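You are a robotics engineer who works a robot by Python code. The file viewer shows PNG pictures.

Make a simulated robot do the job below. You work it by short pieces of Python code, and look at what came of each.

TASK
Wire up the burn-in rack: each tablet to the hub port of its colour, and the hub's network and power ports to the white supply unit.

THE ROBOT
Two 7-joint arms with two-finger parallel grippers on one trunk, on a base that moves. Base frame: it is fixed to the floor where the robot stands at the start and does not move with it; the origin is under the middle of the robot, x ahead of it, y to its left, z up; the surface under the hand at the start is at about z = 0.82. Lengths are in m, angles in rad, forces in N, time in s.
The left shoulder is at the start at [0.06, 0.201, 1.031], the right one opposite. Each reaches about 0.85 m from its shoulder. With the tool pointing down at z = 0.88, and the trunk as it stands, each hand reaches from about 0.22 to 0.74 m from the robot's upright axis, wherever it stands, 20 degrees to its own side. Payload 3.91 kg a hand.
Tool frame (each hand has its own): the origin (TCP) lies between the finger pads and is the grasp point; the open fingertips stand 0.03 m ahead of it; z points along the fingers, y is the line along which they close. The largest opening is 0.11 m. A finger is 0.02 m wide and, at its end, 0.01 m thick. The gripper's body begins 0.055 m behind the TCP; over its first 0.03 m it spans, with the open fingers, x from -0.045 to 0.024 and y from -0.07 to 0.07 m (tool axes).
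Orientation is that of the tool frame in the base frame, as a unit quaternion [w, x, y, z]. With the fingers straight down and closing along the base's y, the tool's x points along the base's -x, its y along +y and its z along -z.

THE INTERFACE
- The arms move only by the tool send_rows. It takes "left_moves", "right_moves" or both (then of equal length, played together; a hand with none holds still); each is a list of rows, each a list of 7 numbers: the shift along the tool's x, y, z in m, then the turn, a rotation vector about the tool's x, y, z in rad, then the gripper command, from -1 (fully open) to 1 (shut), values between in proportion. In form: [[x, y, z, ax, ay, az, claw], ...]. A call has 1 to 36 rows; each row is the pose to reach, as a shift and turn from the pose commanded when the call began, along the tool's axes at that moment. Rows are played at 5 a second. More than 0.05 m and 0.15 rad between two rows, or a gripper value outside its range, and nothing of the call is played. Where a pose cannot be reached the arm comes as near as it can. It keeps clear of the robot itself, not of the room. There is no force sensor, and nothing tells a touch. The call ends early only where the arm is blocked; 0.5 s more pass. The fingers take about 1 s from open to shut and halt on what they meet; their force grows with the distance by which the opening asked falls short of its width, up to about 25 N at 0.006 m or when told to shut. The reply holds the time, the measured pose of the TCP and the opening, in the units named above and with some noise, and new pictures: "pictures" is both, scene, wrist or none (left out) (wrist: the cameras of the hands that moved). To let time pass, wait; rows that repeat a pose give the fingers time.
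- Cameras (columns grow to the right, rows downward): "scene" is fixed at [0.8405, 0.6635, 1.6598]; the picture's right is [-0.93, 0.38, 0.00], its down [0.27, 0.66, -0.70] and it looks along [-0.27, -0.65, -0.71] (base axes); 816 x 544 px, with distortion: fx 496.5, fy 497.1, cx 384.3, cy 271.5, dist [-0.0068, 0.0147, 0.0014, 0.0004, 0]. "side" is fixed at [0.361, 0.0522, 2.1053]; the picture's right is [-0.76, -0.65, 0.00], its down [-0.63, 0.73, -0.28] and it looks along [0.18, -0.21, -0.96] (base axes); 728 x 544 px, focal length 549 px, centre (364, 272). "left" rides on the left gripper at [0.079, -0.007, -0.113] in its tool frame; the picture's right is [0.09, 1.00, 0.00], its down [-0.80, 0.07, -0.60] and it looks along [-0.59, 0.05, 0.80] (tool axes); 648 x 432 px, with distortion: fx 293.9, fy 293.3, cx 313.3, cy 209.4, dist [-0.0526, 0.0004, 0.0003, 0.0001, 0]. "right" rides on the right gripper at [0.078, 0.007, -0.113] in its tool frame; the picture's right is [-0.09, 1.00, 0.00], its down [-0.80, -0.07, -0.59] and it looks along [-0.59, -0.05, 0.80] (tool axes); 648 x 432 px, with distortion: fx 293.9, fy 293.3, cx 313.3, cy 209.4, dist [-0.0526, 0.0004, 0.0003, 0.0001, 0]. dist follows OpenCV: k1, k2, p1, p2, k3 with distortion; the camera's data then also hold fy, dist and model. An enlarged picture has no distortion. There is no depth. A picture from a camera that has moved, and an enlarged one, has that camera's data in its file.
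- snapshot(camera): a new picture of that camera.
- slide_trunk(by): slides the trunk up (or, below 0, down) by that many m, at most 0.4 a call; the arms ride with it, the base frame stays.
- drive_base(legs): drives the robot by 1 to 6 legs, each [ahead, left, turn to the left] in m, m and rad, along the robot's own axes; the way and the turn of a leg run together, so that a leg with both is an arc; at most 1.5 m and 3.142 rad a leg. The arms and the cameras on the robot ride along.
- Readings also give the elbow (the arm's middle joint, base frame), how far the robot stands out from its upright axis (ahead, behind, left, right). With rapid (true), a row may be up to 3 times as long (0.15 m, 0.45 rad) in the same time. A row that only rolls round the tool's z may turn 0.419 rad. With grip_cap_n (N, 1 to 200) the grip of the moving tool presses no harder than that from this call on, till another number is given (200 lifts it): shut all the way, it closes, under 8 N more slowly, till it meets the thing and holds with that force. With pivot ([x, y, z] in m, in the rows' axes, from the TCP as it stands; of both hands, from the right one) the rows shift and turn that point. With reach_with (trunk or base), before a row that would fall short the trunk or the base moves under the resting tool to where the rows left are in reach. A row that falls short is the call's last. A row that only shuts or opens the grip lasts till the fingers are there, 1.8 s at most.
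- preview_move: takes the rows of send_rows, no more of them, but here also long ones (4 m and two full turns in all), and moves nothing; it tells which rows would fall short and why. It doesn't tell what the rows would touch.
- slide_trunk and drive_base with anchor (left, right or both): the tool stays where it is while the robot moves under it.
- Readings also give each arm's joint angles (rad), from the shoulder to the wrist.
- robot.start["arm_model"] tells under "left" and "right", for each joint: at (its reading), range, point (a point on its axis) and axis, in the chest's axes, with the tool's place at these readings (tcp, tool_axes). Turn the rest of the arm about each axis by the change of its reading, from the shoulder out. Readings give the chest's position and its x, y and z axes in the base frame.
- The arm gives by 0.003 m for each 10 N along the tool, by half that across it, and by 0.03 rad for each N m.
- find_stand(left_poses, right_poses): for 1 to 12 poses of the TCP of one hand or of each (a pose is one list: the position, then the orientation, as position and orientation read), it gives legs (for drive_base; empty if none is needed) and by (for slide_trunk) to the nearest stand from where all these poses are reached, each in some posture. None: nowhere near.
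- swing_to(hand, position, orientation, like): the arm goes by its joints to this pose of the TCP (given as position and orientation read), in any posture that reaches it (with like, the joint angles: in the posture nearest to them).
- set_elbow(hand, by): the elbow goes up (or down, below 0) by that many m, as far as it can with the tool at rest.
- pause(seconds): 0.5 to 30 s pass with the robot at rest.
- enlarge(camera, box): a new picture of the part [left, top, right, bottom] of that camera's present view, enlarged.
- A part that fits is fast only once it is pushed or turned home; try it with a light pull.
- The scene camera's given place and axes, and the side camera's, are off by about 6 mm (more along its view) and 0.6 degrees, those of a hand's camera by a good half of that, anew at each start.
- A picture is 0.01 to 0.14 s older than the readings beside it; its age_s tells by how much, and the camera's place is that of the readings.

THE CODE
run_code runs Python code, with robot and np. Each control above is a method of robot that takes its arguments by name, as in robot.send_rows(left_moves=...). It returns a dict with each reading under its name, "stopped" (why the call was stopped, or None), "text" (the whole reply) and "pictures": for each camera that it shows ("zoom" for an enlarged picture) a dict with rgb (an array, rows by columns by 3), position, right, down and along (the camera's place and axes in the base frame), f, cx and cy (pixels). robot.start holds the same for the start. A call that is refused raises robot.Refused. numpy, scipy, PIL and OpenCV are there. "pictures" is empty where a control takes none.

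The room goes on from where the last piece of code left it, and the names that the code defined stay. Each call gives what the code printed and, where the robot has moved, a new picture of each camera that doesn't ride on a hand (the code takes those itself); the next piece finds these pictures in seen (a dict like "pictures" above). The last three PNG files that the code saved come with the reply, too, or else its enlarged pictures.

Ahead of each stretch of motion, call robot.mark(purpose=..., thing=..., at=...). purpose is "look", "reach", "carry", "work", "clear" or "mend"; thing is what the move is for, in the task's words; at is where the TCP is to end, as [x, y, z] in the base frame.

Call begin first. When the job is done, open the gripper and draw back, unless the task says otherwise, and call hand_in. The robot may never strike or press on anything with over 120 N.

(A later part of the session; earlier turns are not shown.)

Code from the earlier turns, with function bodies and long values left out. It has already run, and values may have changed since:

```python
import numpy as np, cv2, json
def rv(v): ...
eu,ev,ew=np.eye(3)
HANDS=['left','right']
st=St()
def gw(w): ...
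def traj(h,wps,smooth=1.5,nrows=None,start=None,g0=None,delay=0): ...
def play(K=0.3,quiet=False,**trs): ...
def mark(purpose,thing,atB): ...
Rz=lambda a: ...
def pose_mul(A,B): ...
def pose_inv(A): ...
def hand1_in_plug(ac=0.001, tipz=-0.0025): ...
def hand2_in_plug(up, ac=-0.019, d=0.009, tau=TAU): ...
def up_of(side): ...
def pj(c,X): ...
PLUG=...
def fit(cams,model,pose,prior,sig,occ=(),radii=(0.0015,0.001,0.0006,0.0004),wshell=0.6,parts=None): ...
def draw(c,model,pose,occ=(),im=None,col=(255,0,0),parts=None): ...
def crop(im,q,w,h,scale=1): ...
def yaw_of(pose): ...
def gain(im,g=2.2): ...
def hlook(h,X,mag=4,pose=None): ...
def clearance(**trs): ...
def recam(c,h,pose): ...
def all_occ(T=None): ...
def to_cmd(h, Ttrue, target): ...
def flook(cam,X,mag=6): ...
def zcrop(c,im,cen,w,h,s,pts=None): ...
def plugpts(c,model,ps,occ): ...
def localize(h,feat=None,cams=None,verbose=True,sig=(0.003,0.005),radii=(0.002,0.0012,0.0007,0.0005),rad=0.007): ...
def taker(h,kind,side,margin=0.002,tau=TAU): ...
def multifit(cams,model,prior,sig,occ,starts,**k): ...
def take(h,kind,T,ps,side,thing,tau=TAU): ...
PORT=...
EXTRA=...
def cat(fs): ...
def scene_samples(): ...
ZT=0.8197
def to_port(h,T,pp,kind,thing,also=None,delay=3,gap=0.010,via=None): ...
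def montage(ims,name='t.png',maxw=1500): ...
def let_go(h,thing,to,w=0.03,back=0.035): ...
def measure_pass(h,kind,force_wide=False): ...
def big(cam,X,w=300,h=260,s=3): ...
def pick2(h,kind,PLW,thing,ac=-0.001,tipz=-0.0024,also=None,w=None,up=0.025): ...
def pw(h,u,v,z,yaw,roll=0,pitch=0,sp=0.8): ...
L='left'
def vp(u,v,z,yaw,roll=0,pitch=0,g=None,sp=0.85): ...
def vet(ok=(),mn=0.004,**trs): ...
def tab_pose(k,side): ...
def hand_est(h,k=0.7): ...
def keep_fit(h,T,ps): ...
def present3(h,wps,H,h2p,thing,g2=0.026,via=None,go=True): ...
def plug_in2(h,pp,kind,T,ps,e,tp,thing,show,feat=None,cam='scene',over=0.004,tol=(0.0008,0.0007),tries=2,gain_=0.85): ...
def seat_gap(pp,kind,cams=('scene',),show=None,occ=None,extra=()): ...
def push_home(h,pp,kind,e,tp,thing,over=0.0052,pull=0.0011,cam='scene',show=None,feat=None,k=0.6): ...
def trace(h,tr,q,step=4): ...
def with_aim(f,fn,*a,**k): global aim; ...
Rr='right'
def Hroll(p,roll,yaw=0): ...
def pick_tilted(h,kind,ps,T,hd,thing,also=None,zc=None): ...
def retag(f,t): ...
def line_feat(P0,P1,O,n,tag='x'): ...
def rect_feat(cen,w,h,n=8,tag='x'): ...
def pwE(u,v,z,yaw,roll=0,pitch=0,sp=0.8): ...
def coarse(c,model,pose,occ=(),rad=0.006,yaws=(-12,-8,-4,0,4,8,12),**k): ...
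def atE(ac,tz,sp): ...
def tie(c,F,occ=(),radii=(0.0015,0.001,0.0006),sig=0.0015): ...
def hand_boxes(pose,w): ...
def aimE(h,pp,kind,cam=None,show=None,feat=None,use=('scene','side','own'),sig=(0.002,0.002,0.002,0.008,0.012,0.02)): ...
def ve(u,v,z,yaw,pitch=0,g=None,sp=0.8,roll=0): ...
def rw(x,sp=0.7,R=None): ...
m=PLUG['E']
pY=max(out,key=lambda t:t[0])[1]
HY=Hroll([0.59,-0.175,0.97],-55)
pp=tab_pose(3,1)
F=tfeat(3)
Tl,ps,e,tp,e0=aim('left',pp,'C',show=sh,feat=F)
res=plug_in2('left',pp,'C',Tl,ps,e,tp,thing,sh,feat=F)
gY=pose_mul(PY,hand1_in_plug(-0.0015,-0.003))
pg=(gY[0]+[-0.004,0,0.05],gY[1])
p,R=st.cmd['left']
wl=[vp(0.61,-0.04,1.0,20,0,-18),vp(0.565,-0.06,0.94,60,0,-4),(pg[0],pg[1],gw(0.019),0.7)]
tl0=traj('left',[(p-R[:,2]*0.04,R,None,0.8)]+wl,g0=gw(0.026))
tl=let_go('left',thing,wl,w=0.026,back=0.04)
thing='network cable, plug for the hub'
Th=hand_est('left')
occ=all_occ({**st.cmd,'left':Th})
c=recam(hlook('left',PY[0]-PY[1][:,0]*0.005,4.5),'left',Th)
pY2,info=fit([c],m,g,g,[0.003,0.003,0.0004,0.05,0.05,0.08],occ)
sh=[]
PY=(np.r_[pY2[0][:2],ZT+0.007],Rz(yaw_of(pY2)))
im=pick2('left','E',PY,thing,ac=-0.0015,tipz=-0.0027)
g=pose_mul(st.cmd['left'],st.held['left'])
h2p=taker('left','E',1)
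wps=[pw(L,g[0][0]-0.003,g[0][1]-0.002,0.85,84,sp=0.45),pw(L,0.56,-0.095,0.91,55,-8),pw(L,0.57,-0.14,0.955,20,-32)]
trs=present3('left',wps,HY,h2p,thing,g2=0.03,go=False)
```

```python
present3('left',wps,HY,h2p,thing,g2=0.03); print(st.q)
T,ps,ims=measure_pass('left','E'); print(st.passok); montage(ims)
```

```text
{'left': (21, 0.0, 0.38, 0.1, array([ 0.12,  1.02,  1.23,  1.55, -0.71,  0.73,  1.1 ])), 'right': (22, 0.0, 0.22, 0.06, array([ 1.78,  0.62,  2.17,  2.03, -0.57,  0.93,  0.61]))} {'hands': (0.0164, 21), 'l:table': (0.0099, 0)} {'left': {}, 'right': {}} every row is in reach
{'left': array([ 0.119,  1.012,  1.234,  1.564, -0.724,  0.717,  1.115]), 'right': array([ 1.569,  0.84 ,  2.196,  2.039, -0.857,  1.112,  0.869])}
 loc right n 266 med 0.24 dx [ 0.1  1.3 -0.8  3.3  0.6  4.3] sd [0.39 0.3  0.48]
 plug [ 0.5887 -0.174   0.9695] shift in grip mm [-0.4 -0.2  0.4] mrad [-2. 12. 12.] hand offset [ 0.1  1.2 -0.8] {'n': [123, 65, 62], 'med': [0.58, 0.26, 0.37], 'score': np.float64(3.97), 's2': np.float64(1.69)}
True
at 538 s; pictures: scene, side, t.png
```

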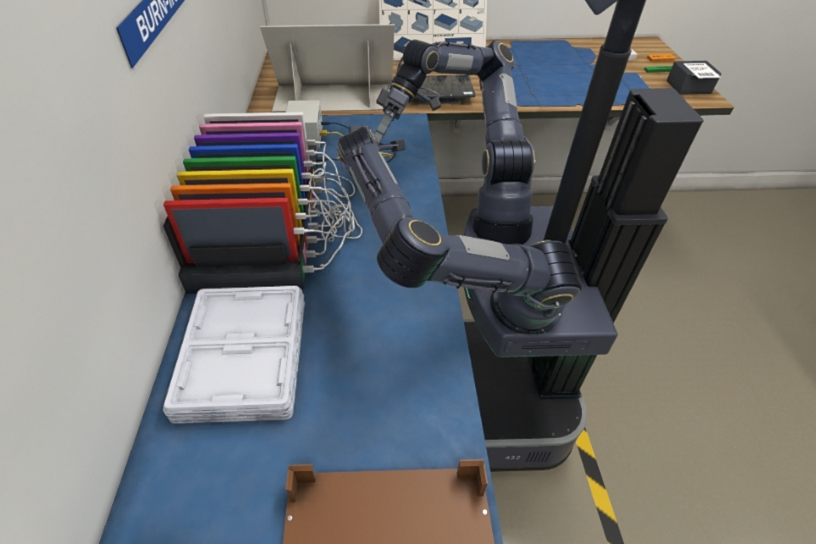

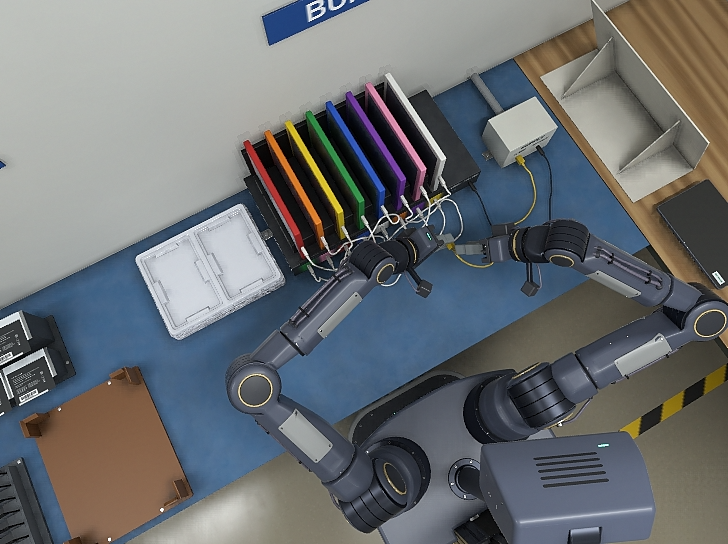

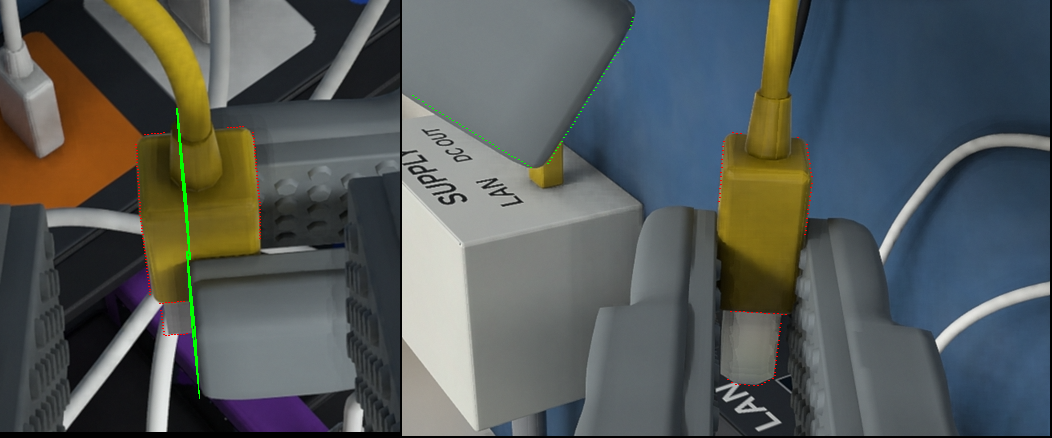

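```python
T,ims=take('left','E',T,ps,1,thing); montage(ims,'a.png')
for f_ in EXTRA['hub']: print(len(f_[0]),np.round(f_[0].min(0),4),np.round(f_[0].max(0),4),set(f_[3]),set(f_[2]))
print(PORT['hubLAN']); ppH=(np.array(PORT['hubLAN']),rv([-np.pi/2,0,0]))
montage([big('side',ppH[0]-[0.03,0,0],420,360,1.6),big('scene',ppH[0]-[0.03,0,0],360,360,1.6)],'b.png')
```

```text
picker reaches back to -12.3 mm; taker at -22.5, 8.4
t=538.7 right at [ 0.5558 -0.1855  0.9856] err mm [ 0.2  0.4 -0.6] mrad [ 1.3  2.2 -0.3] w 0.0290 q [ 1.5   0.8   2.06  2.06 -0.9   1.01  0.9 ]
  taker width 0.013
 loc right n 195 med 0.24 dx [ 1.1  0.5 -1.4  3.   2.4  2.1] sd [0.36 0.3  0.44]
  in taker [-18.4982   0.0984  32.7984] nominal [-19.4986   0.      32.8673] mrad [  2. -40.   9.] [166, 93] [0.6, 0.61] 2.89
120 [ 0.7217 -0.3555  0.866 ] [ 0.7217 -0.2772  0.874 ] {'text'} {np.int64(1)}
22 [ 0.7216 -0.2979  0.8432] [ 0.7216 -0.2851  0.8526] {'port'} {np.int64(1)}
20 [ 0.7219 -0.3414  0.8447] [ 0.7219 -0.3348  0.8513] {'port'} {np.int64(1)}
192 [ 0.7255 -0.2386  0.96  ] [0.7275 0.1144 0.9695] {np.str_('tport')} {np.int64(1)}
[ 0.722  -0.2915  0.8479]
at 540 s; pictures: scene, side, a.png, b.png
```

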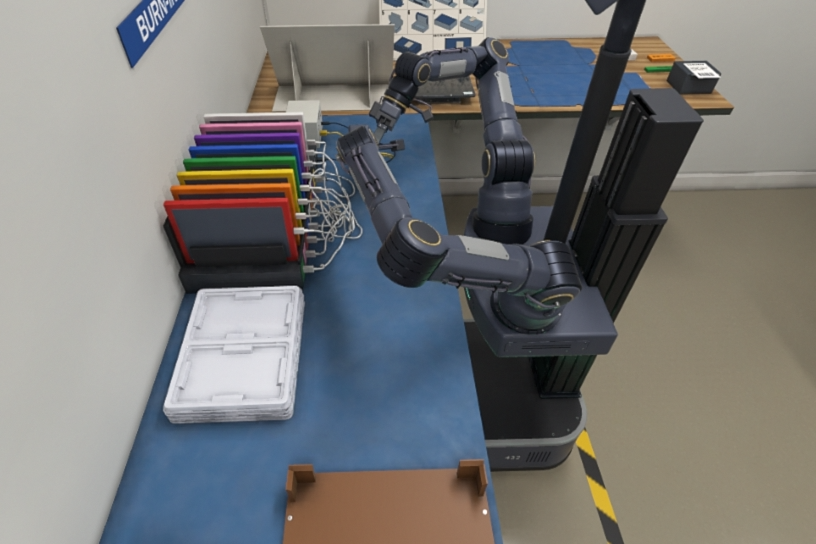

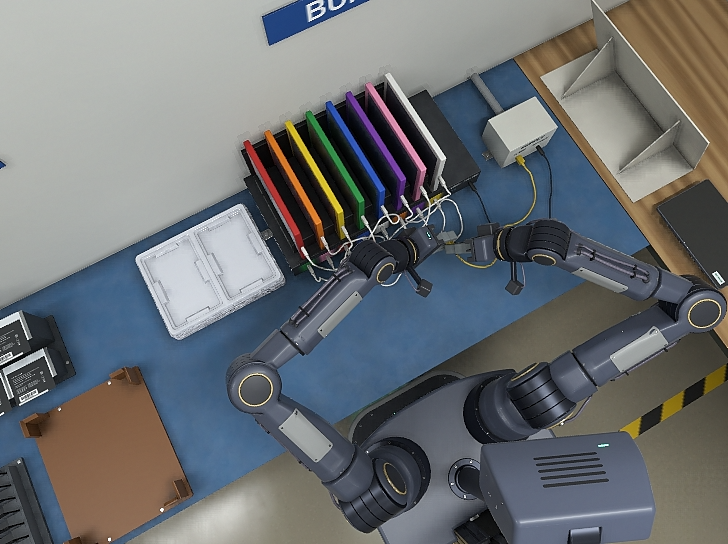

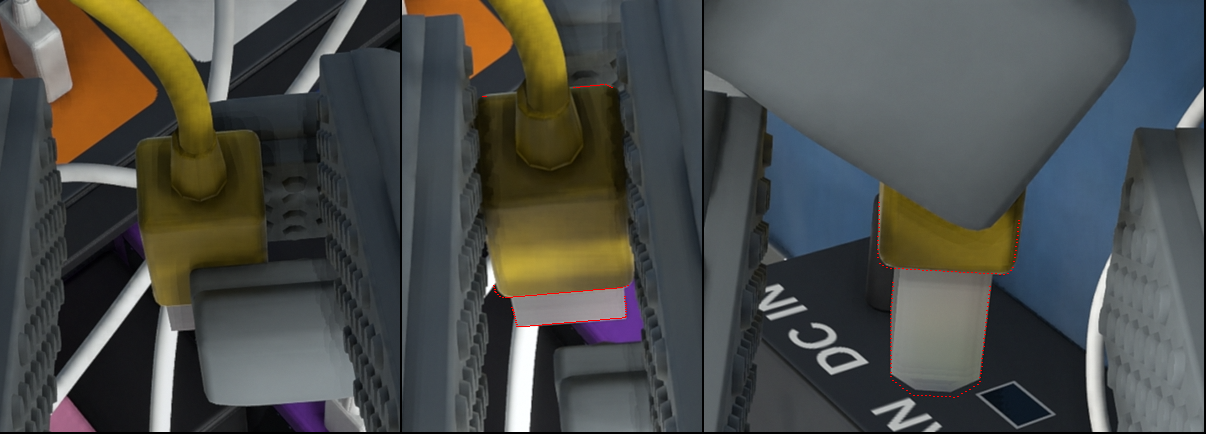

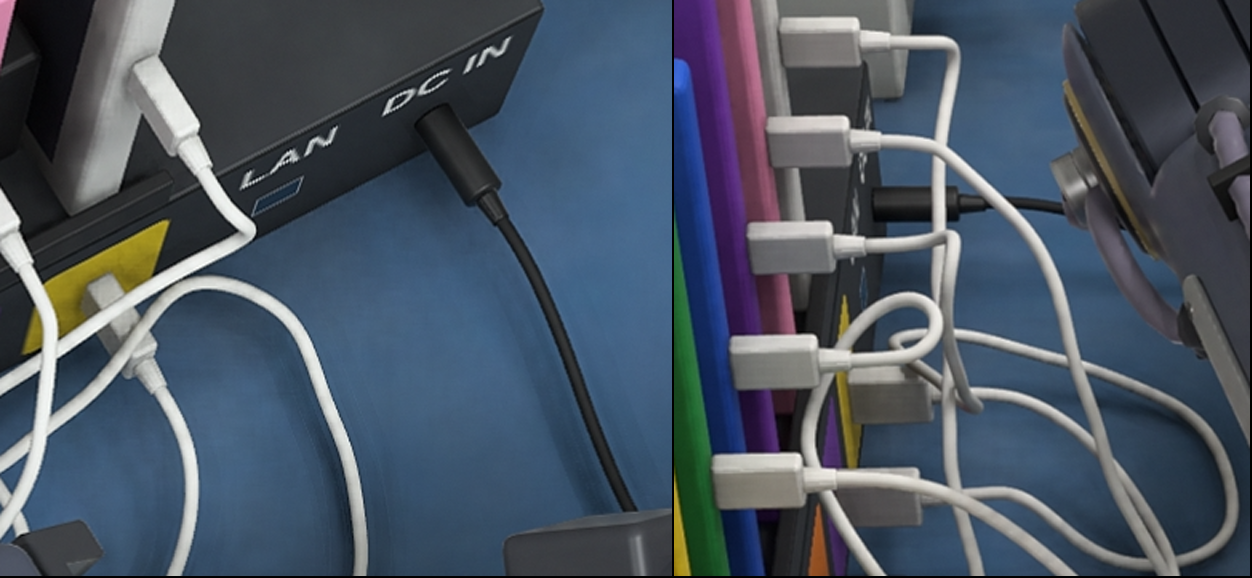

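```python
hC=hand2_in_plug(up_of(1),-0.0175,0.0086); gR=pose_mul(tab_pose(0,1),hC)
pL,RL=st.cmd['left']
tl=traj('left',[(pL-RL[:,2]*0.04,RL,None,0.8),vp(0.575,-0.03,1.0,0,-25,-15),(np.array([0.535,0.085,1.03]),gR[1],gw(0.022),0.8)]); _=trace('left',tl,st.q['left'],4)
FH=cat([scene_samples()]+[retag(EXTRA['hub'][0],'text'),retag(EXTRA['hub'][1],'x')]); k=(FH[0][:,1]<-0.1)&(FH[0][:,2]<0.9); FH=tuple(np.array(a)[k] for a in FH)
to_port('right',T['right'],ppH,'E',thing,also=tl,delay=3,gap=0.012,via=[pw(Rr,0.595,-0.25,0.95,0,-75,sp=0.7),pw(Rr,0.635,-0.298,0.875,0,-90,sp=0.7)])
print(st.q)
Ft=cat([retag(EXTRA['hub'][0],'text'),retag(EXTRA['hub'][1],'x')]); k=np.linalg.norm(Ft[0]-ppH[0],axis=1)<0.04; Ft=tuple(np.array(a)[k] for a in Ft)
c0=flook('side',ppH[0]-[0.012,0,0]); TIE={'side':tie(c0,Ft,all_occ())['C']-c0['C']}
sh=[]; Tr_,ps,e,tp,e0=aimE('right',ppH,'E',show=sh,feat=FH); montage(sh)
```

```text
0 [ 0.14  1.01  1.25  1.56 -0.71  0.74  1.1 ] [0.49 0.32 1.09] 0.0
   4 [ 0.21  0.75  1.27  1.61 -0.72  0.99  1.11] [0.43 0.35 1.15] 0.0
   8 [ 0.23  0.47  1.24  1.73 -0.82  1.19  1.14] [0.36 0.36 1.2 ] 0.0
   12 [ 0.3   0.23  1.24  1.89 -0.89  1.26  1.17] [0.28 0.36 1.23] 0.0
  {'right': (16, np.float64(0.5), np.float64(0.12)), 'left': (13, np.float64(0.75), np.float64(0.08))} {'hands': (0.0056, 0), 'r:table': (0.0179, 14), 'r:hub': (0.0281, 15)}
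{'left': array([ 0.309,  0.229,  1.248,  1.887, -0.887,  1.258,  1.157]), 'right': array([ 1.157,  0.784,  1.438,  1.873, -1.468,  1.038,  0.716])}
 tie 70 [-0.11  0.42] med 0.22
 loc right n 146 med 0.24 dx [ 1.1  0.5 -0.4 -0.8  6.2  5.8] sd [0.12 0.06 0.17]
 plug by hand mm [-25.05  -1.52  -0.52] by fit [-27.06  -2.57  -0.13] tip [-13.96  -2.4   -0.11] mrad [-2. -1. 13.] [36, 62, 117] [1.38, 0.15, 0.22] 4.5
at 544 s; pictures: scene, side, t.png
```

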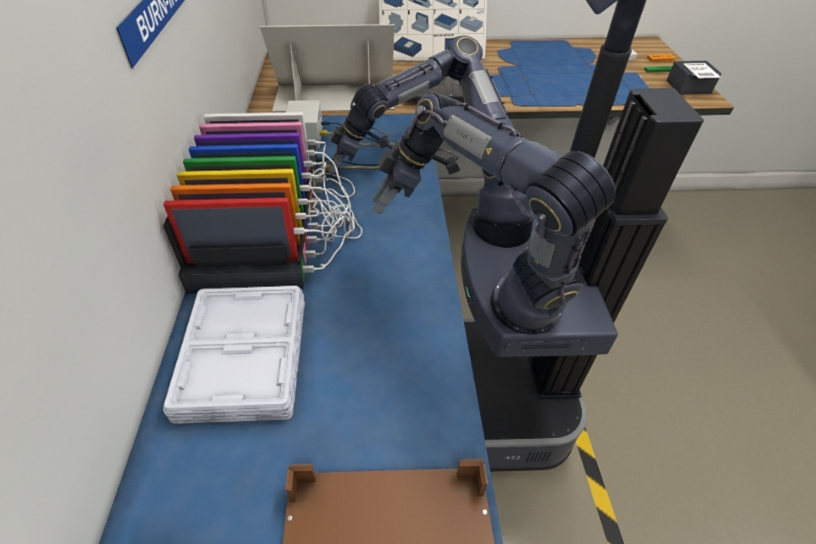

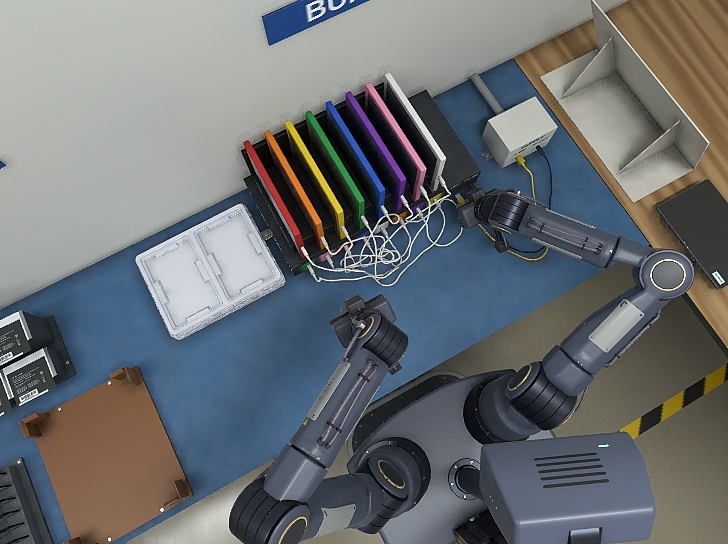

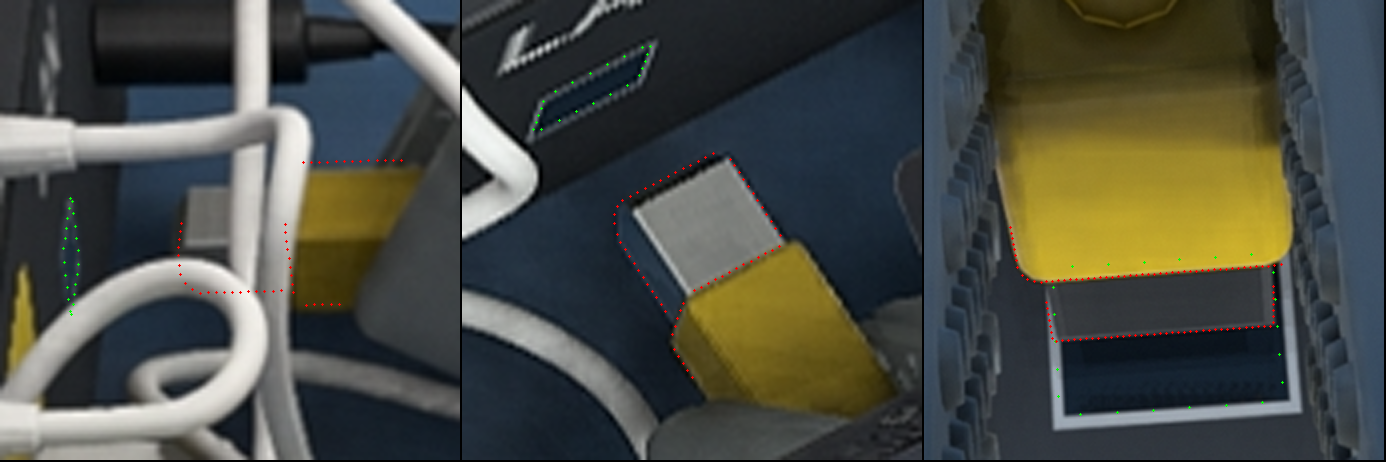

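```python
c0=flook('scene',ppH[0]-[0.012,0,0]); 
Fo=rect_feat(ppH[0],0.0144,0.0106); Fo=(Fo[0],-Fo[1],Fo[2],Fo[3])
c1=tie(c0,cat([rect_feat(ppH[0],0.0129,0.0089),Fo]),radii=(0.001,0.0006,0.0004))
ppDh=(np.array(PORT['hubDC']),np.eye(3)); print(seat_gap(ppDh,'D',cams=('scene',)),seat_gap(ppDh,'D',cams=('side',)))
occ=all_occ()
montage([zcrop(c,gain(c['rgb'],1.4),pj(c,ps[0]+[0.008,0,0])[0],130,110,7,[(Fo[0],(0,255,0)),(plugpts(c,m,ps,occ),(255,0,0))]) for c in (c0,c1)],maxw=1900)
```

```text
tie 39 [-0.23  0.61] med 0.34
(array([-0.35,  0.21, -0.36]), array([-0., -1., -3.]), [64], [0.24]) (array([-0.36, -0.11,  0.06]), array([-0.,  1.,  7.]), [58], [0.25])
at 544 s; pictures: t.png
```

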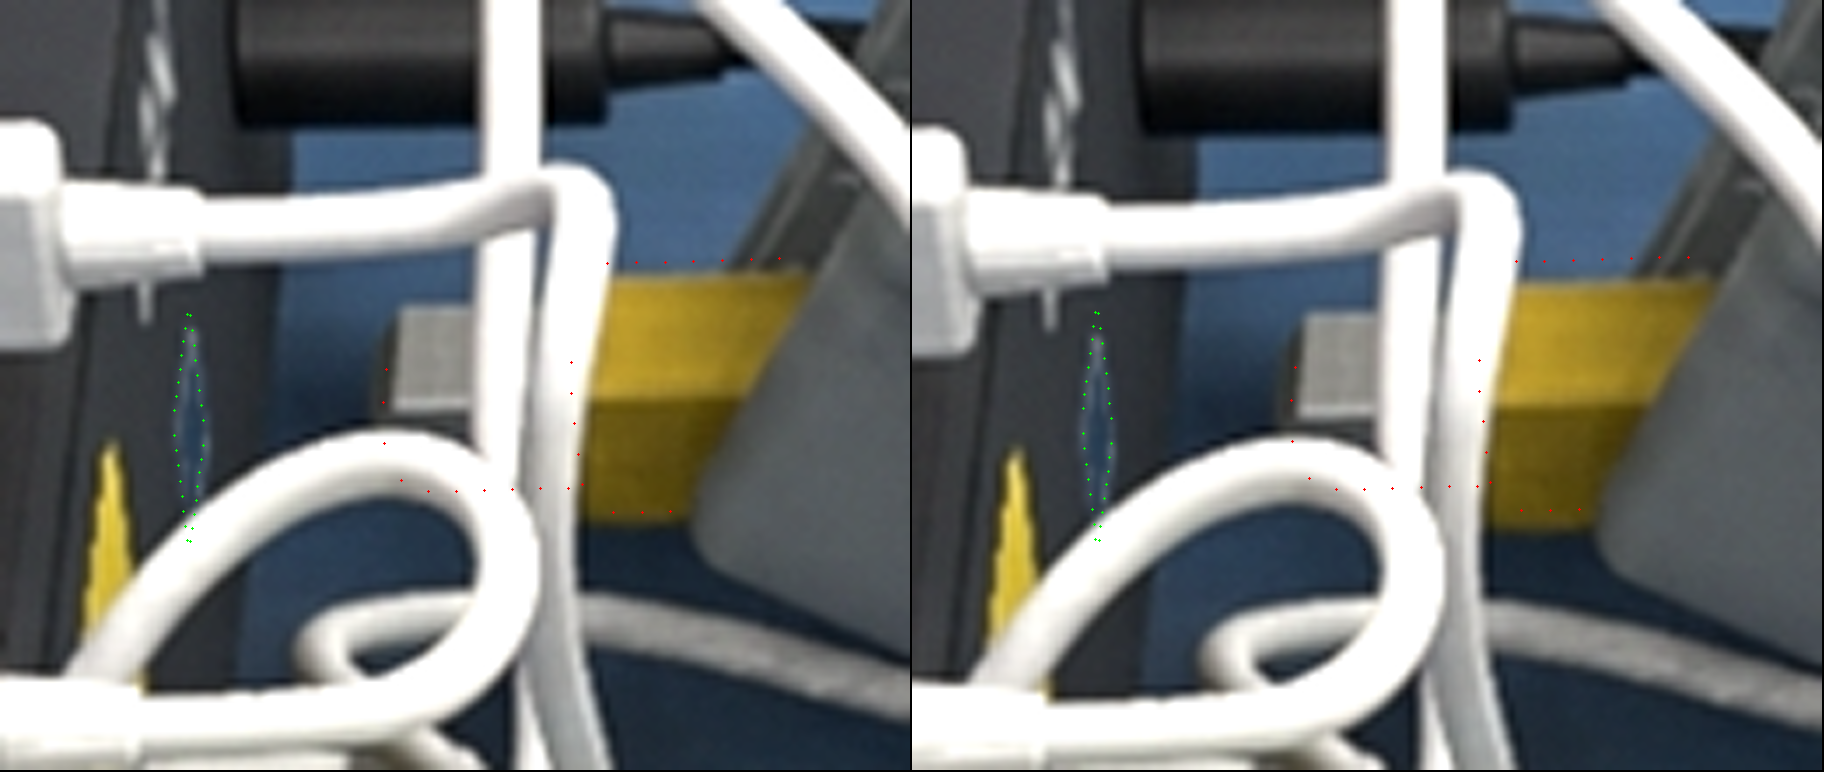

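```python
TIE['scene']=np.array([0,0,-0.0004])
p,R=st.cmd['right']; d=np.array([0.0112,0.0001,-0.0020]); mark('work',thing,p+[0.0264,0,-0.002])
play(K=0,quiet=True,right=traj('right',[(p+d-[0.004,0,0],R,None,0.12),(p+d,R,None,0.08)],smooth=0.6))
sh=[]; Tr_,ps,e,tp,e0=aimE('right',ppH,'E',show=sh,feat=FH); montage(sh)
```

```text
loc right n 162 med 0.16 dx [ 0.7  1.4 -0.2 -0.9  4.6  5.3] sd [0.12 0.05 0.13]
 plug by hand mm [-14.24   0.21   0.46] by fit [-16.51  -0.95   0.92] tip [-3.41 -0.81  1.11] mrad [ -2. -14.  11.] [25, 52, 117] [1.19, 0.17, 0.24] 4.18
at 545 s; pictures: scene, side, t.png
```

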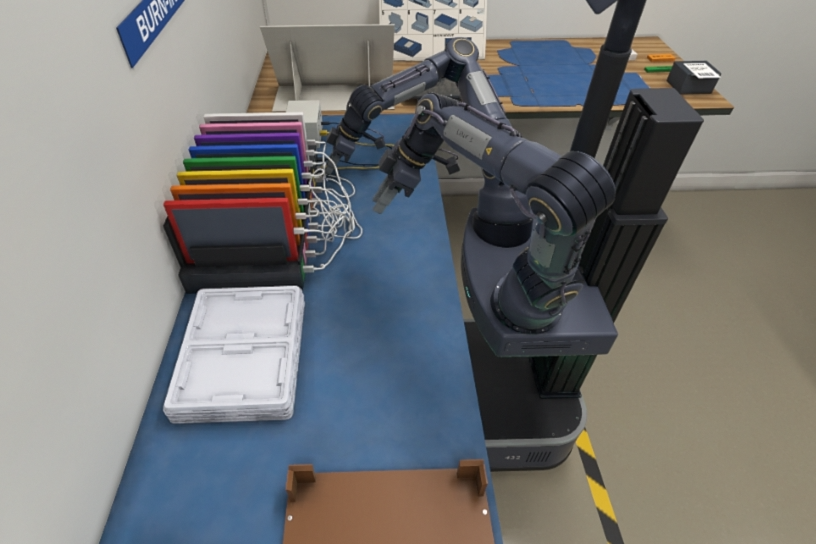

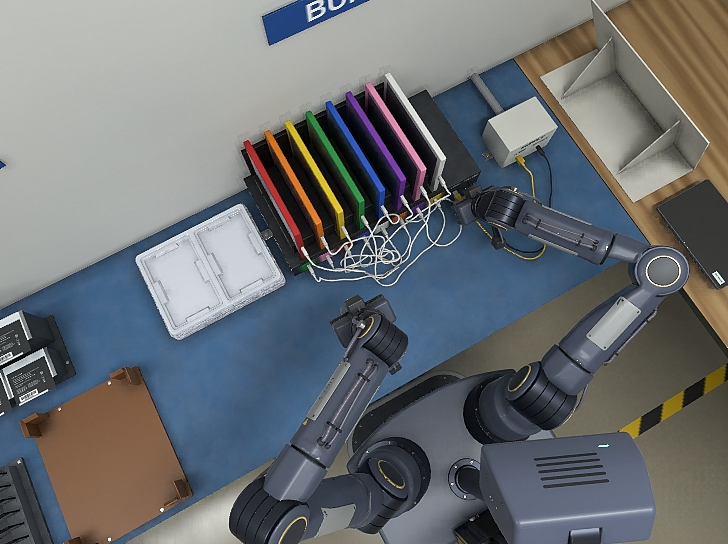

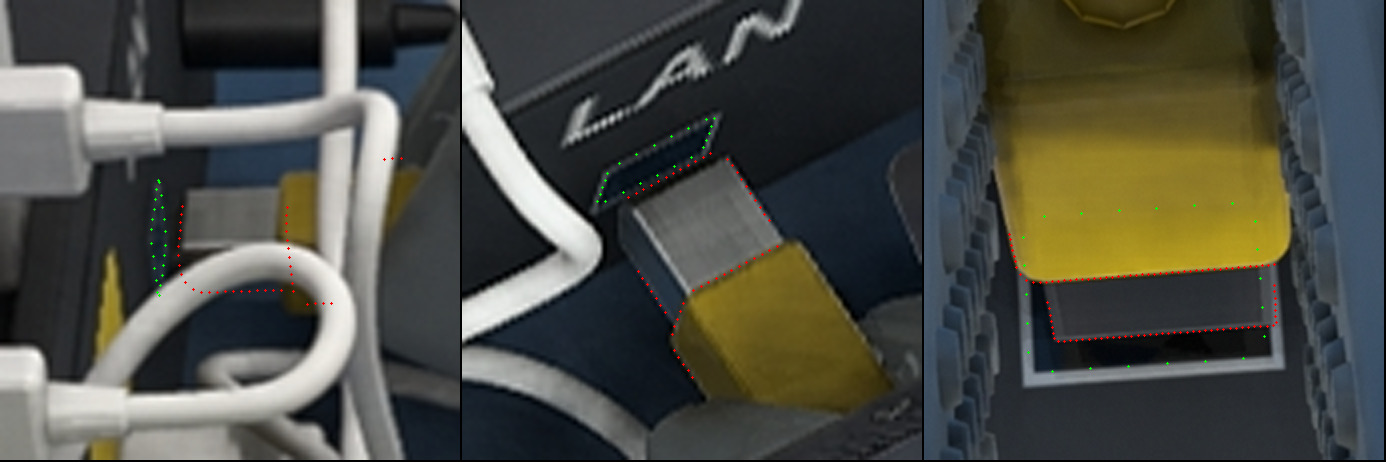

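```python
p,R=st.cmd['right']
play(K=0,quiet=True,right=[(p+[0.0006,-0.0007,-0.0001],R,1.0),(p+[0.0018,-0.0007,-0.0002],R,1.0),(p+[0.0035,-0.0007,-0.0002],R,1.0),(p+[0.0055,-0.0007,-0.0002],R,1.0)])
sh=[]; Tr_,ps,e,tp,e0=aimE('right',ppH,'E',show=sh,feat=FH); montage(sh); print(np.round((st.meas['right'][0]-st.cmd['right'][0])*1e3,2))
```

```text
loc right n 179 med 0.23 dx [-0.   1.3 -0.2 -0.3  3.9  4.6] sd [0.11 0.04 0.1 ]
 plug by hand mm [-9.43  0.4  -0.39] by fit [-10.75  -0.4   -0.04] tip [ 2.35 -0.41 -0.01] mrad [-5. -2. -1.] [21, 34, 80] [1.02, 0.5, 0.27] 4.36
[-0.58  0.4   0.3 ]
at 546 s; pictures: scene, side, t.png
```

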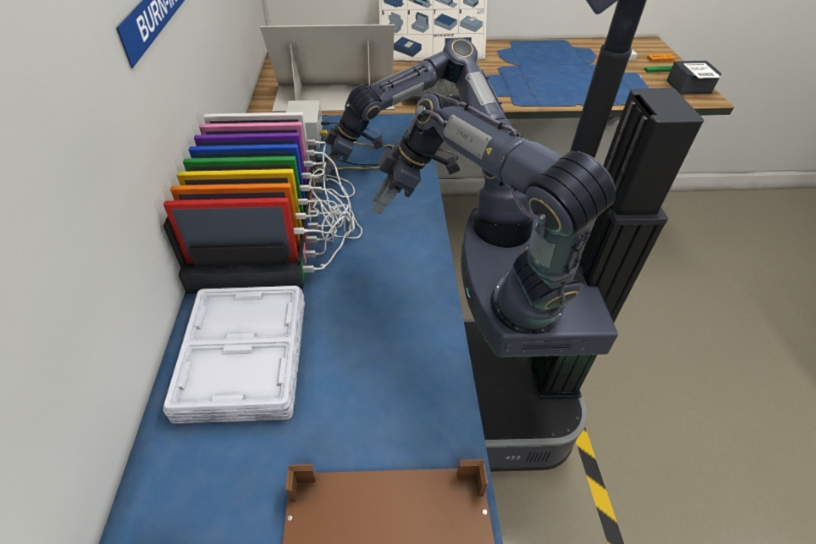

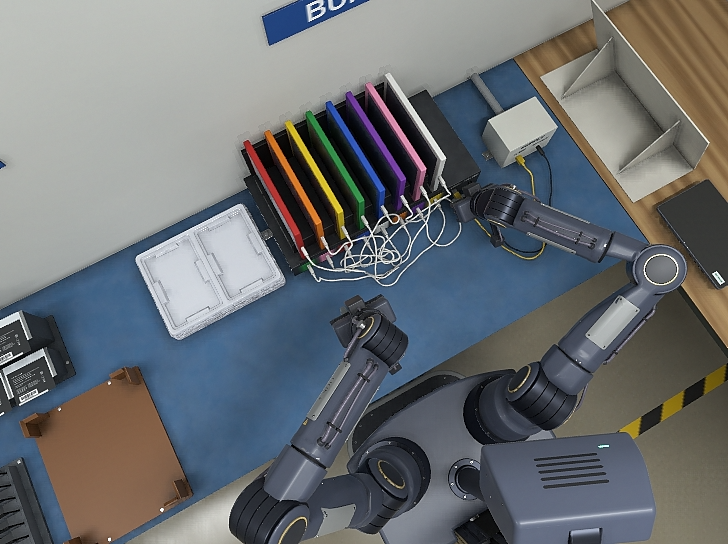

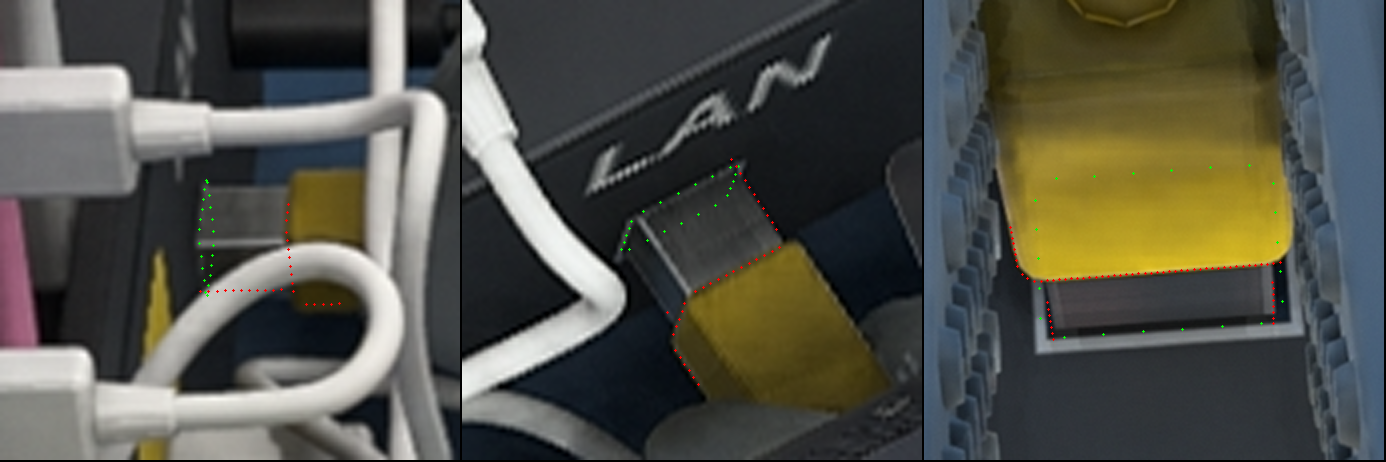

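```python
keep_fit('right',Tr_,ps); sh=[]
res=with_aim(aimE,push_home,'right',ppH,'E',e,tp,thing,over=0.0058,pull=0.0004,show=sh,feat=FH,k=0.3); print(res); montage(sh)
for t,cmd,meas,r in st.log[-3:]: print(round(t,1),np.round((cmd['right'][0]-st.cmd['right'][0])*1e3,2),np.round((meas['right'][0]-st.cmd['right'][0])*1e3,2))
```

```text
loc right n 222 med 0.21 dx [-6.7  1.4  0.3  1.8 20.2  7.1] sd [0.08 0.03 0.05]
 pushed: by hand [-0.74 -0.48 -0.01] width 0.0129
 loc right n 213 med 0.18 dx [ 0.2  1.5  0.1  1.7 13.1  6. ] sd [0.08 0.03 0.06]
 plug by hand mm [-0.81 -0.46  0.03] by fit [-0.72 -0.38  0.12] tip [12.38 -0.26  0.21] mrad [-4. -7.  9.] [13, 12, 64] [0.53, 0.26, 0.21] 4.96
True
545.9 [-9.61 -0.    0.12] [-10.19   0.4    0.42]
547.4 [6.94 0.   0.  ] [-0.58 -0.12  0.02]
548.2 [0. 0. 0.] [-0.77 -0.19 -0.28]
at 548 s; pictures: scene, side, t.png
```

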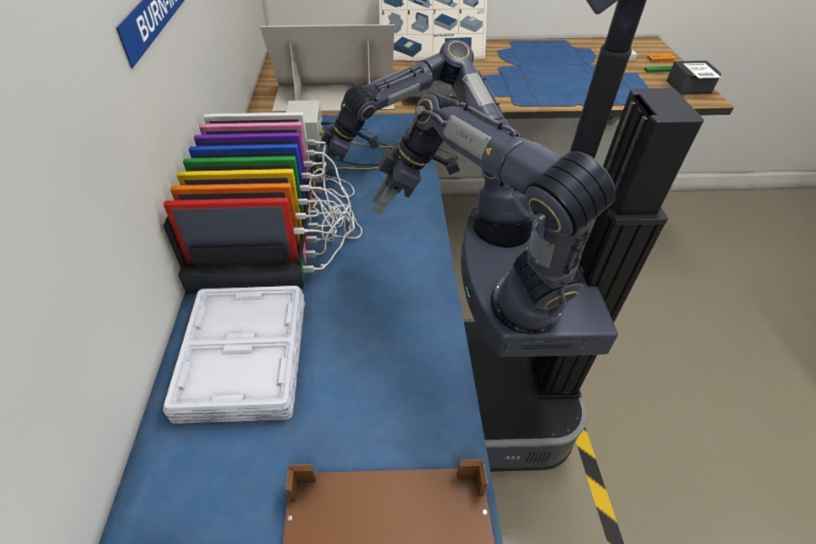

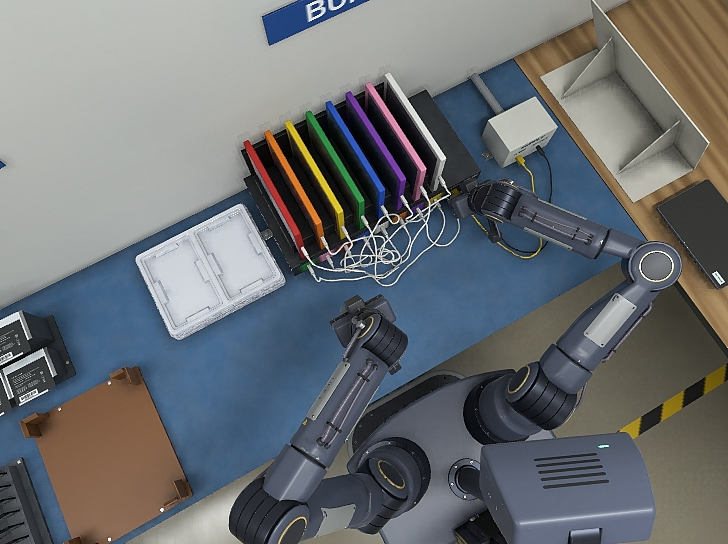

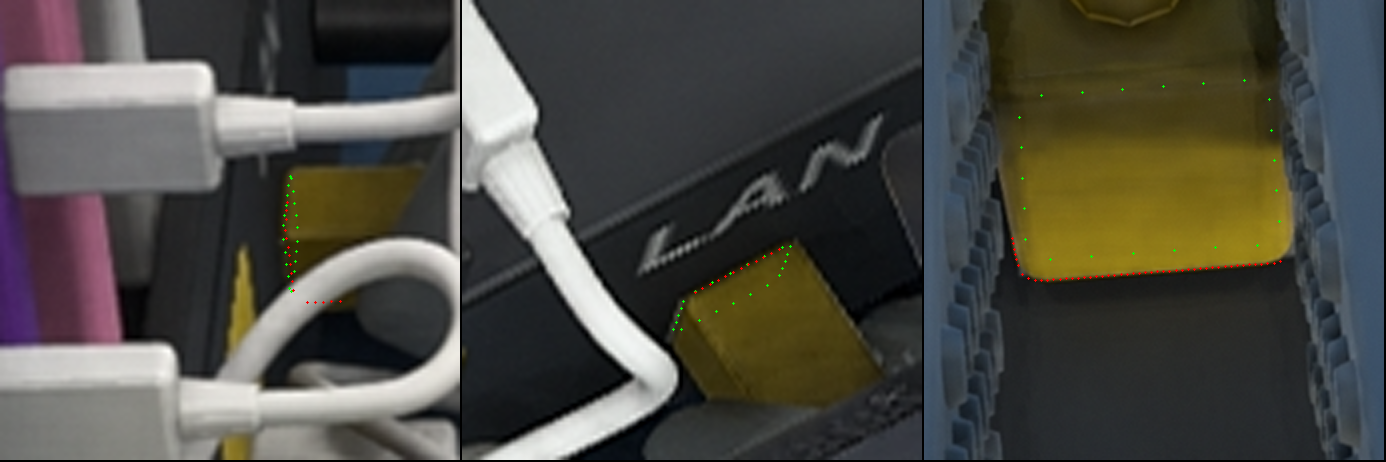

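```python
ppP=tab_pose(6,1); ppR=tab_pose(0,1)
gP=pose_mul((ppP[0]-eu*0.001,ppP[1]),hC); gR=pose_mul((ppR[0]-eu*0.0005,ppR[1]),hC)
p,R=st.cmd['right']
wr=[(np.array([0.62,-0.28,0.97]),gP[1],None,0.8),(gP[0]-gP[1][:,2]*0.06+[-0.01,-0.01,0],gP[1],gw(0.022),0.8),(gP[0]-gP[1][:,2]*0.03,gP[1],None,0.5)]
tr0=traj('right',[(p-R[:,2]*0.04,R,None,0.8)]+wr,g0=gw(0.028))
tl=traj('left',[(gR[0]-gR[1][:,2]*0.06+[-0.01,0,0],gR[1],gw(0.022),0.7),(gR[0]-gR[1][:,2]*0.03,gR[1],None,0.5)],delay=3)
assert vet(left=tl,right=tr0)
tr=let_go('right',thing,wr,w=0.028,back=0.04)
mark('mend','USB plugs of the pink and red tablets',gP[0]); play(K=0.15,left=tl,right=tr)
sh=[]; print(seat_gap(ppH,'E',cams=('side',),show=sh))
TT={h:localize(h) for h in HANDS}
for h,pp_ in (('right',ppP),('left',ppR)):
    c=recam(hlook(h,pp_[0]-eu*0.01,4.5),h,TT[h]); sh.append(crop(draw(c,PLUG['C'],(pp_[0]-eu*0.0005,pp_[1]),all_occ(TT)),[324,216],500,432))
montage(sh)
```

```text
{'left': (11, 0.0, 0.7, 0.07, array([ 0.23,  0.58,  1.04,  1.55, -1.16,  1.27,  0.98])), 'right': (11, 0.0, 0.68, 0.14, array([ 0.73,  0.62,  1.42,  1.61, -1.23,  1.31,  0.76]))} {'l:tablets': (0.0138, 10), 'r:table': (0.0242, 0), 'r:hub': (0.0068, 0), 'r:tablets': (0.0126, 10)} {'left': {}, 'right': {}} every row is in reach
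t=552.0 left at [0.6819 0.115  1.01  ] err mm [-0.3  2.6  0.7] mrad [-0.  -0.9 -6.4] w 0.0223 q [ 0.23  0.56  1.03  1.56 -1.14  1.26  0.97]
t=552.0 right at [ 0.6834 -0.1884  1.0086] err mm [ 0.  -1.2 -0.7] mrad [-3.4  1.  -2.8] w 0.0219 q [ 0.73  0.61  1.43  1.61 -1.22  1.31  0.76]
(array([-0.5,  0. ,  0. ]), array([0., 0., 0.]), [], [])
 loc left n 200 med 0.23 dx [-1.3  1.6  0.4 -1.4  1.1 -5.3] sd [0.25 0.15 0.21]
 loc right n 301 med 0.23 dx [ 0.4  0.9 -0.7  1.   2.3  2.5] sd [0.17 0.09 0.06]
at 552 s; pictures: scene, side, t.png
```

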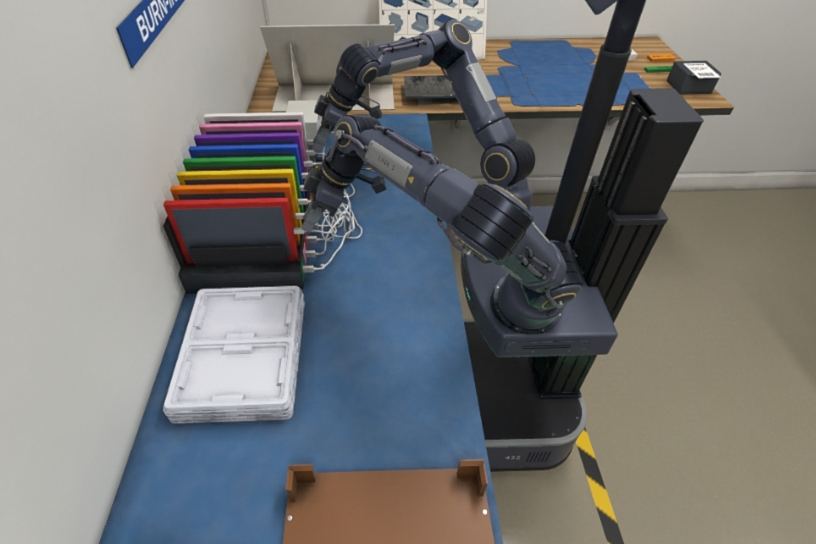

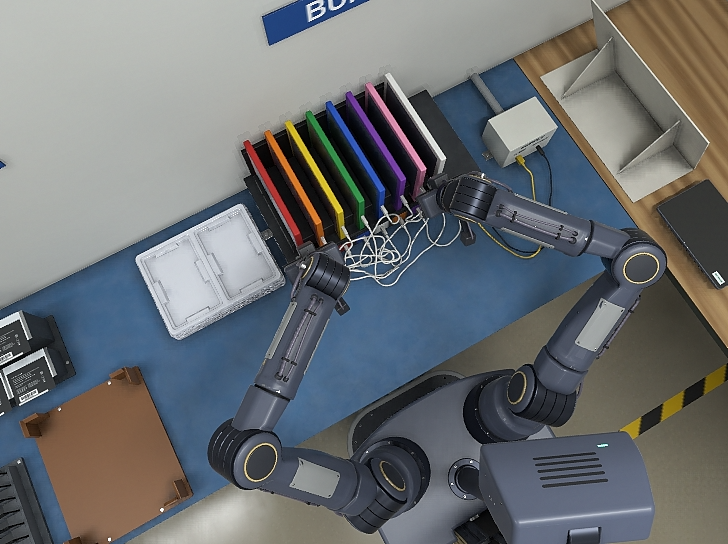

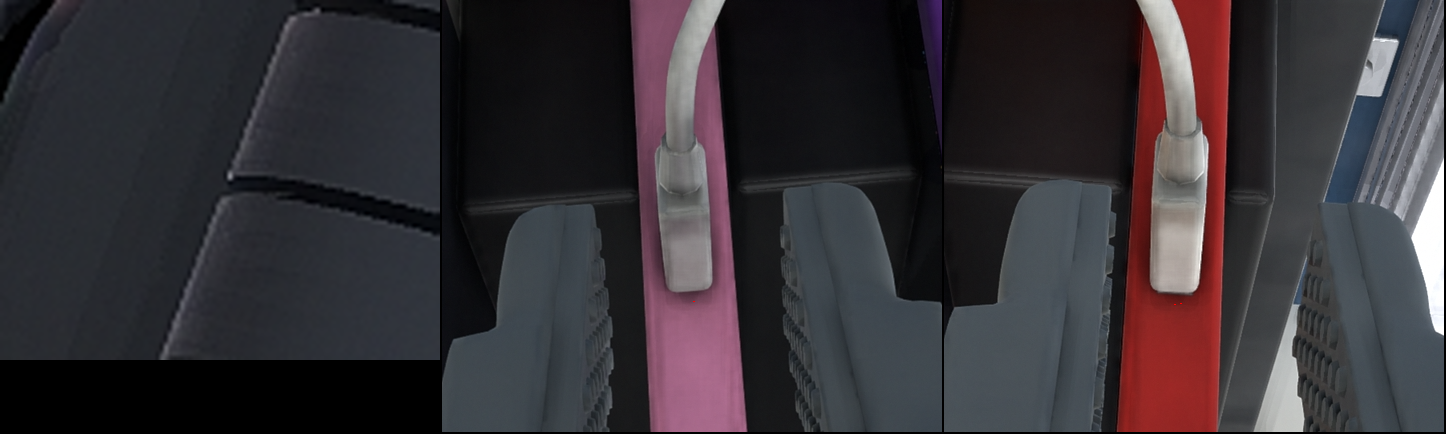

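```python
def see_seated(h,pp_,Th,show=None):
    m=PLUG['C']; occ=hand_boxes(Th,st.w[h])+[(pp_,[0.0007,-0.05,-0.05],[0.05,0.05,0.05])]; c=recam(hlook(h,pp_[0]-eu*0.01,6),h,Th); c['step']=2; g=(pp_[0]-eu*0.0005,pp_[1])
    ps,info=multifit([c],m,g,[0.0015,0.0003,0.002,0.005,0.008,0.008],occ,[[0,0,b] for b in (-0.001,0,0.001)],radii=(0.001,0.0006,0.0004),parts=['body'])
    e=pose_mul(pose_inv(pp_),ps); print(h,'plug in port frame',np.round(e[0]*1e3,2),'in tool',np.round(pose_mul(pose_inv(Th),ps)[0]*1e3,2),info['n'],info['med'])
    if show is not None: show.append(crop(draw(c,m,ps,occ,parts=['body']),[324,216],360,432))
    return ps
sh=[]; trs={}
for h,pp_ in (('right',ppP),('left',ppR)):
    ps_=see_seated(h,pp_,TT[h],sh); tgt=pose_mul((np.array([pp_[0][0]-0.0007,ps_[0][1],pp_[0][2]]),pp_[1]),hC); w=to_cmd(h,TT[h],tgt)
    trs[h]=traj(h,[(w[0]-w[1][:,2]*0.015,w[1],None,0.45),(w[0],w[1],None,0.25)],smooth=1)
print(clearance(**trs)); play(K=0,**trs)
TT={h:localize(h) for h in HANDS}; PS={h:see_seated(h,pp_,TT[h],sh) for h,pp_ in (('right',ppP),('left',ppR))}; print(np.round(pose_inv(hC)[0]*1e3,2)); montage(sh)
```

```text
right plug in port frame [-0.64  0.23 -0.37] in tool [-15.49  -1.09  59.55] [165] [0.24]
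left plug in port frame [-0.79  0.03 -0.7 ] in tool [-15.8   -2.52  61.1 ] [189] [0.54]
{'r:tablets': (0.0, 2), 'l:tablets': (0.0, 2)}
t=553.1 right at [ 0.6982 -0.1892  0.9845] err mm [-0.  -0.9  0.5] mrad [-1.1  3.5  2.1] w 0.0219 q [ 0.71  0.67  1.39  1.61 -1.28  1.28  0.78]
t=553.1 left at [0.6982 0.1104 0.9824] err mm [-0.1  0.3 -0.5] mrad [-2.6  2.5 -1.4] w 0.0223 q [ 0.22  0.63  1.    1.56 -1.21  1.23  1.01]
 loc left n 180 med 0.22 dx [-1.  -0.2 -0.3 -2.4  3.8 -2.9] sd [0.21 0.1  0.18]
 loc right n 378 med 0.24 dx [ 0.   0.7 -0.   0.8  5.8  5.1] sd [0.12 0.07 0.04]
right plug in port frame [-0.26  0.27 -0.38] in tool [-15.31   0.12  31.34] [151] [0.21]
left plug in port frame [ 0.1   0.48 -0.51] in tool [-15.7    1.88  30.23] [206] [0.25]
[-15.16   0.    30.15]
at 553 s; pictures: scene, side, t.png
```

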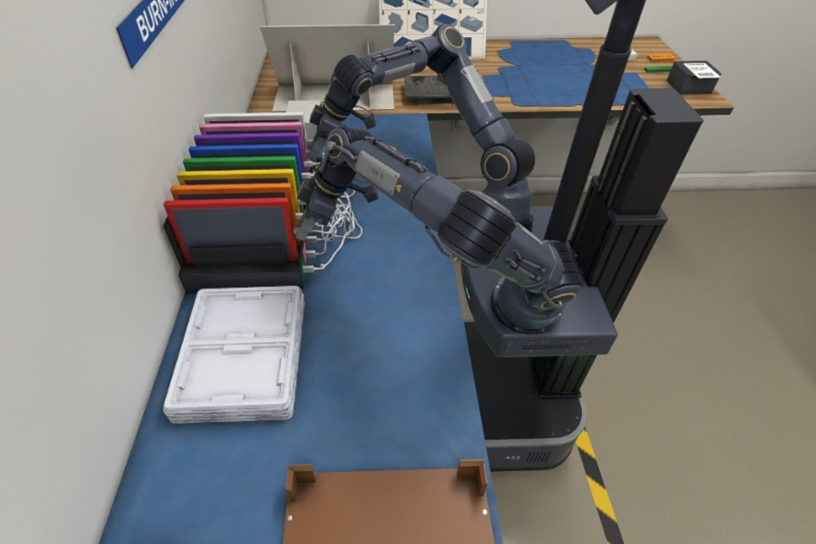

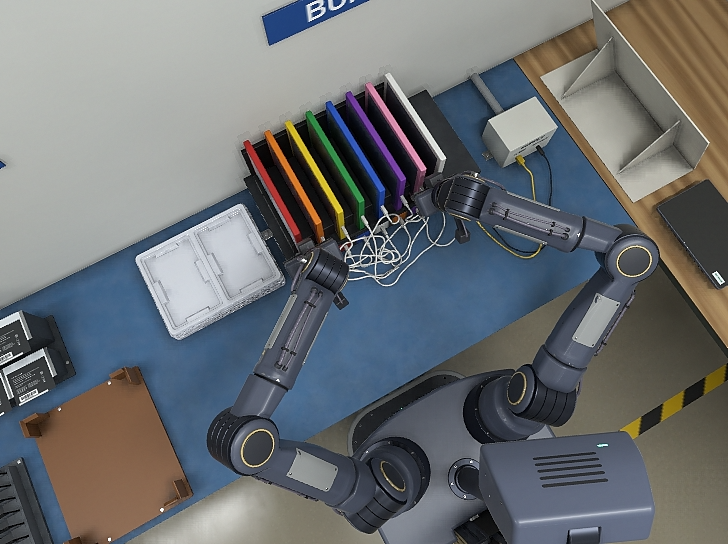

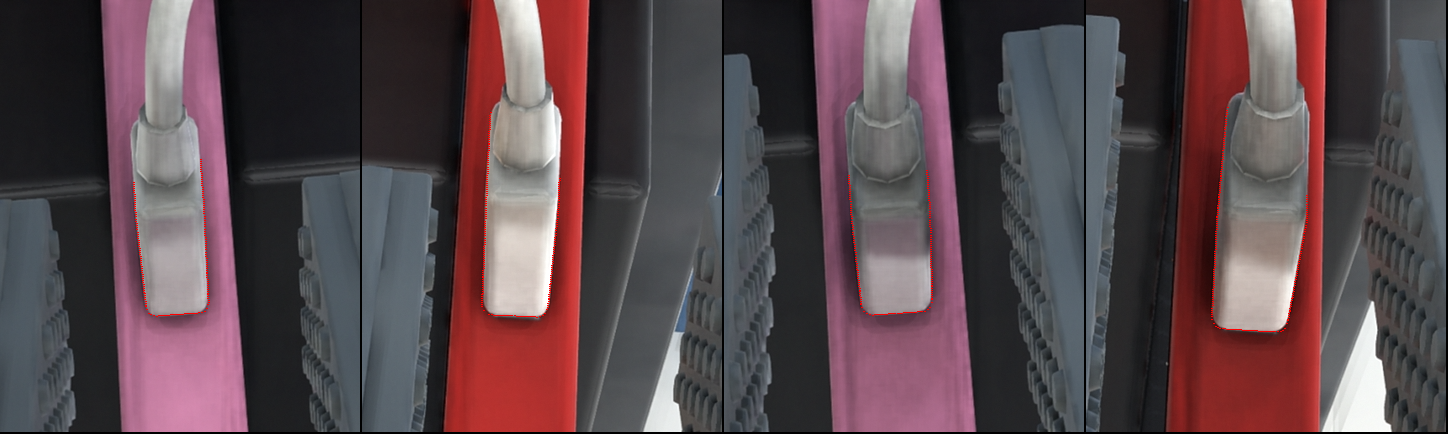

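```python
pl,Rl=st.cmd['left']; pr_,Rr_=st.cmd['right']; pl=pl+Rl[:,1]*0.0017
mark('work','USB plugs of the pink and red tablets',pr_+eu*0.001)
play(K=0,quiet=True,left=[(pl,Rl,gw(0.016)),(pl,Rl,gw(0.012))],right=[(pr_,Rr_,gw(0.016)),(pr_,Rr_,gw(0.012))])
play(K=0,quiet=True,left=[(pl,Rl,1.0)],right=[(pr_,Rr_,1.0)]); print(st.w)
assert all(abs(st.w[h]-0.006)<0.0008 for h in HANDS)
play(K=0,quiet=True,left=[(pl+eu*x,Rl,1.0) for x in (0.002,0.004,0.0055,0.0055,0.003,0.001)],right=[(pr_+eu*x,Rr_,1.0) for x in (0.002,0.0042,0.006,0.006,0.0035,0.0015)])
print({h:np.round((st.meas[h][0]-st.cmd[h][0])*1e3,1) for h in HANDS})
sh=[]; print(seat_gap(ppR,'C',show=sh)); print(seat_gap(ppP,'C',show=sh)); 
TT={h:localize(h) for h in HANDS}; PS={h:see_seated(h,pp_,TT[h],sh) for h,pp_ in (('right',ppP),('left',ppR))}; montage(sh,maxw=1700)
```

```text
{'left': 0.0057, 'right': 0.0064}
{'left': array([-0.3,  0.9,  0.5]), 'right': array([-0.7, -0.5,  0.6])}
(array([-0.27,  0.01,  0.08]), array([  0.,   0., -10.]), [32], [0.29])
(array([-0.44, -0.11, -0.08]), array([-0., -0.,  1.]), [26], [0.21])
 loc left n 179 med 0.21 dx [-2.1  0.2 -0.1 -1.7 10.1 -4.3] sd [0.2  0.1  0.18]
 loc right n 372 med 0.24 dx [-0.7  0.8  0.2  1.7  1.8  5.5] sd [0.13 0.07 0.04]
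right plug in port frame [ 0.01 -0.05 -0.18] in tool [-14.93   0.26  31.06] [30] [0.28]
left plug in port frame [-0.69  0.02 -0.45] in tool [-15.22  -0.18  29.48] [17] [0.75]
at 556 s; pictures: scene, side, t.png
```

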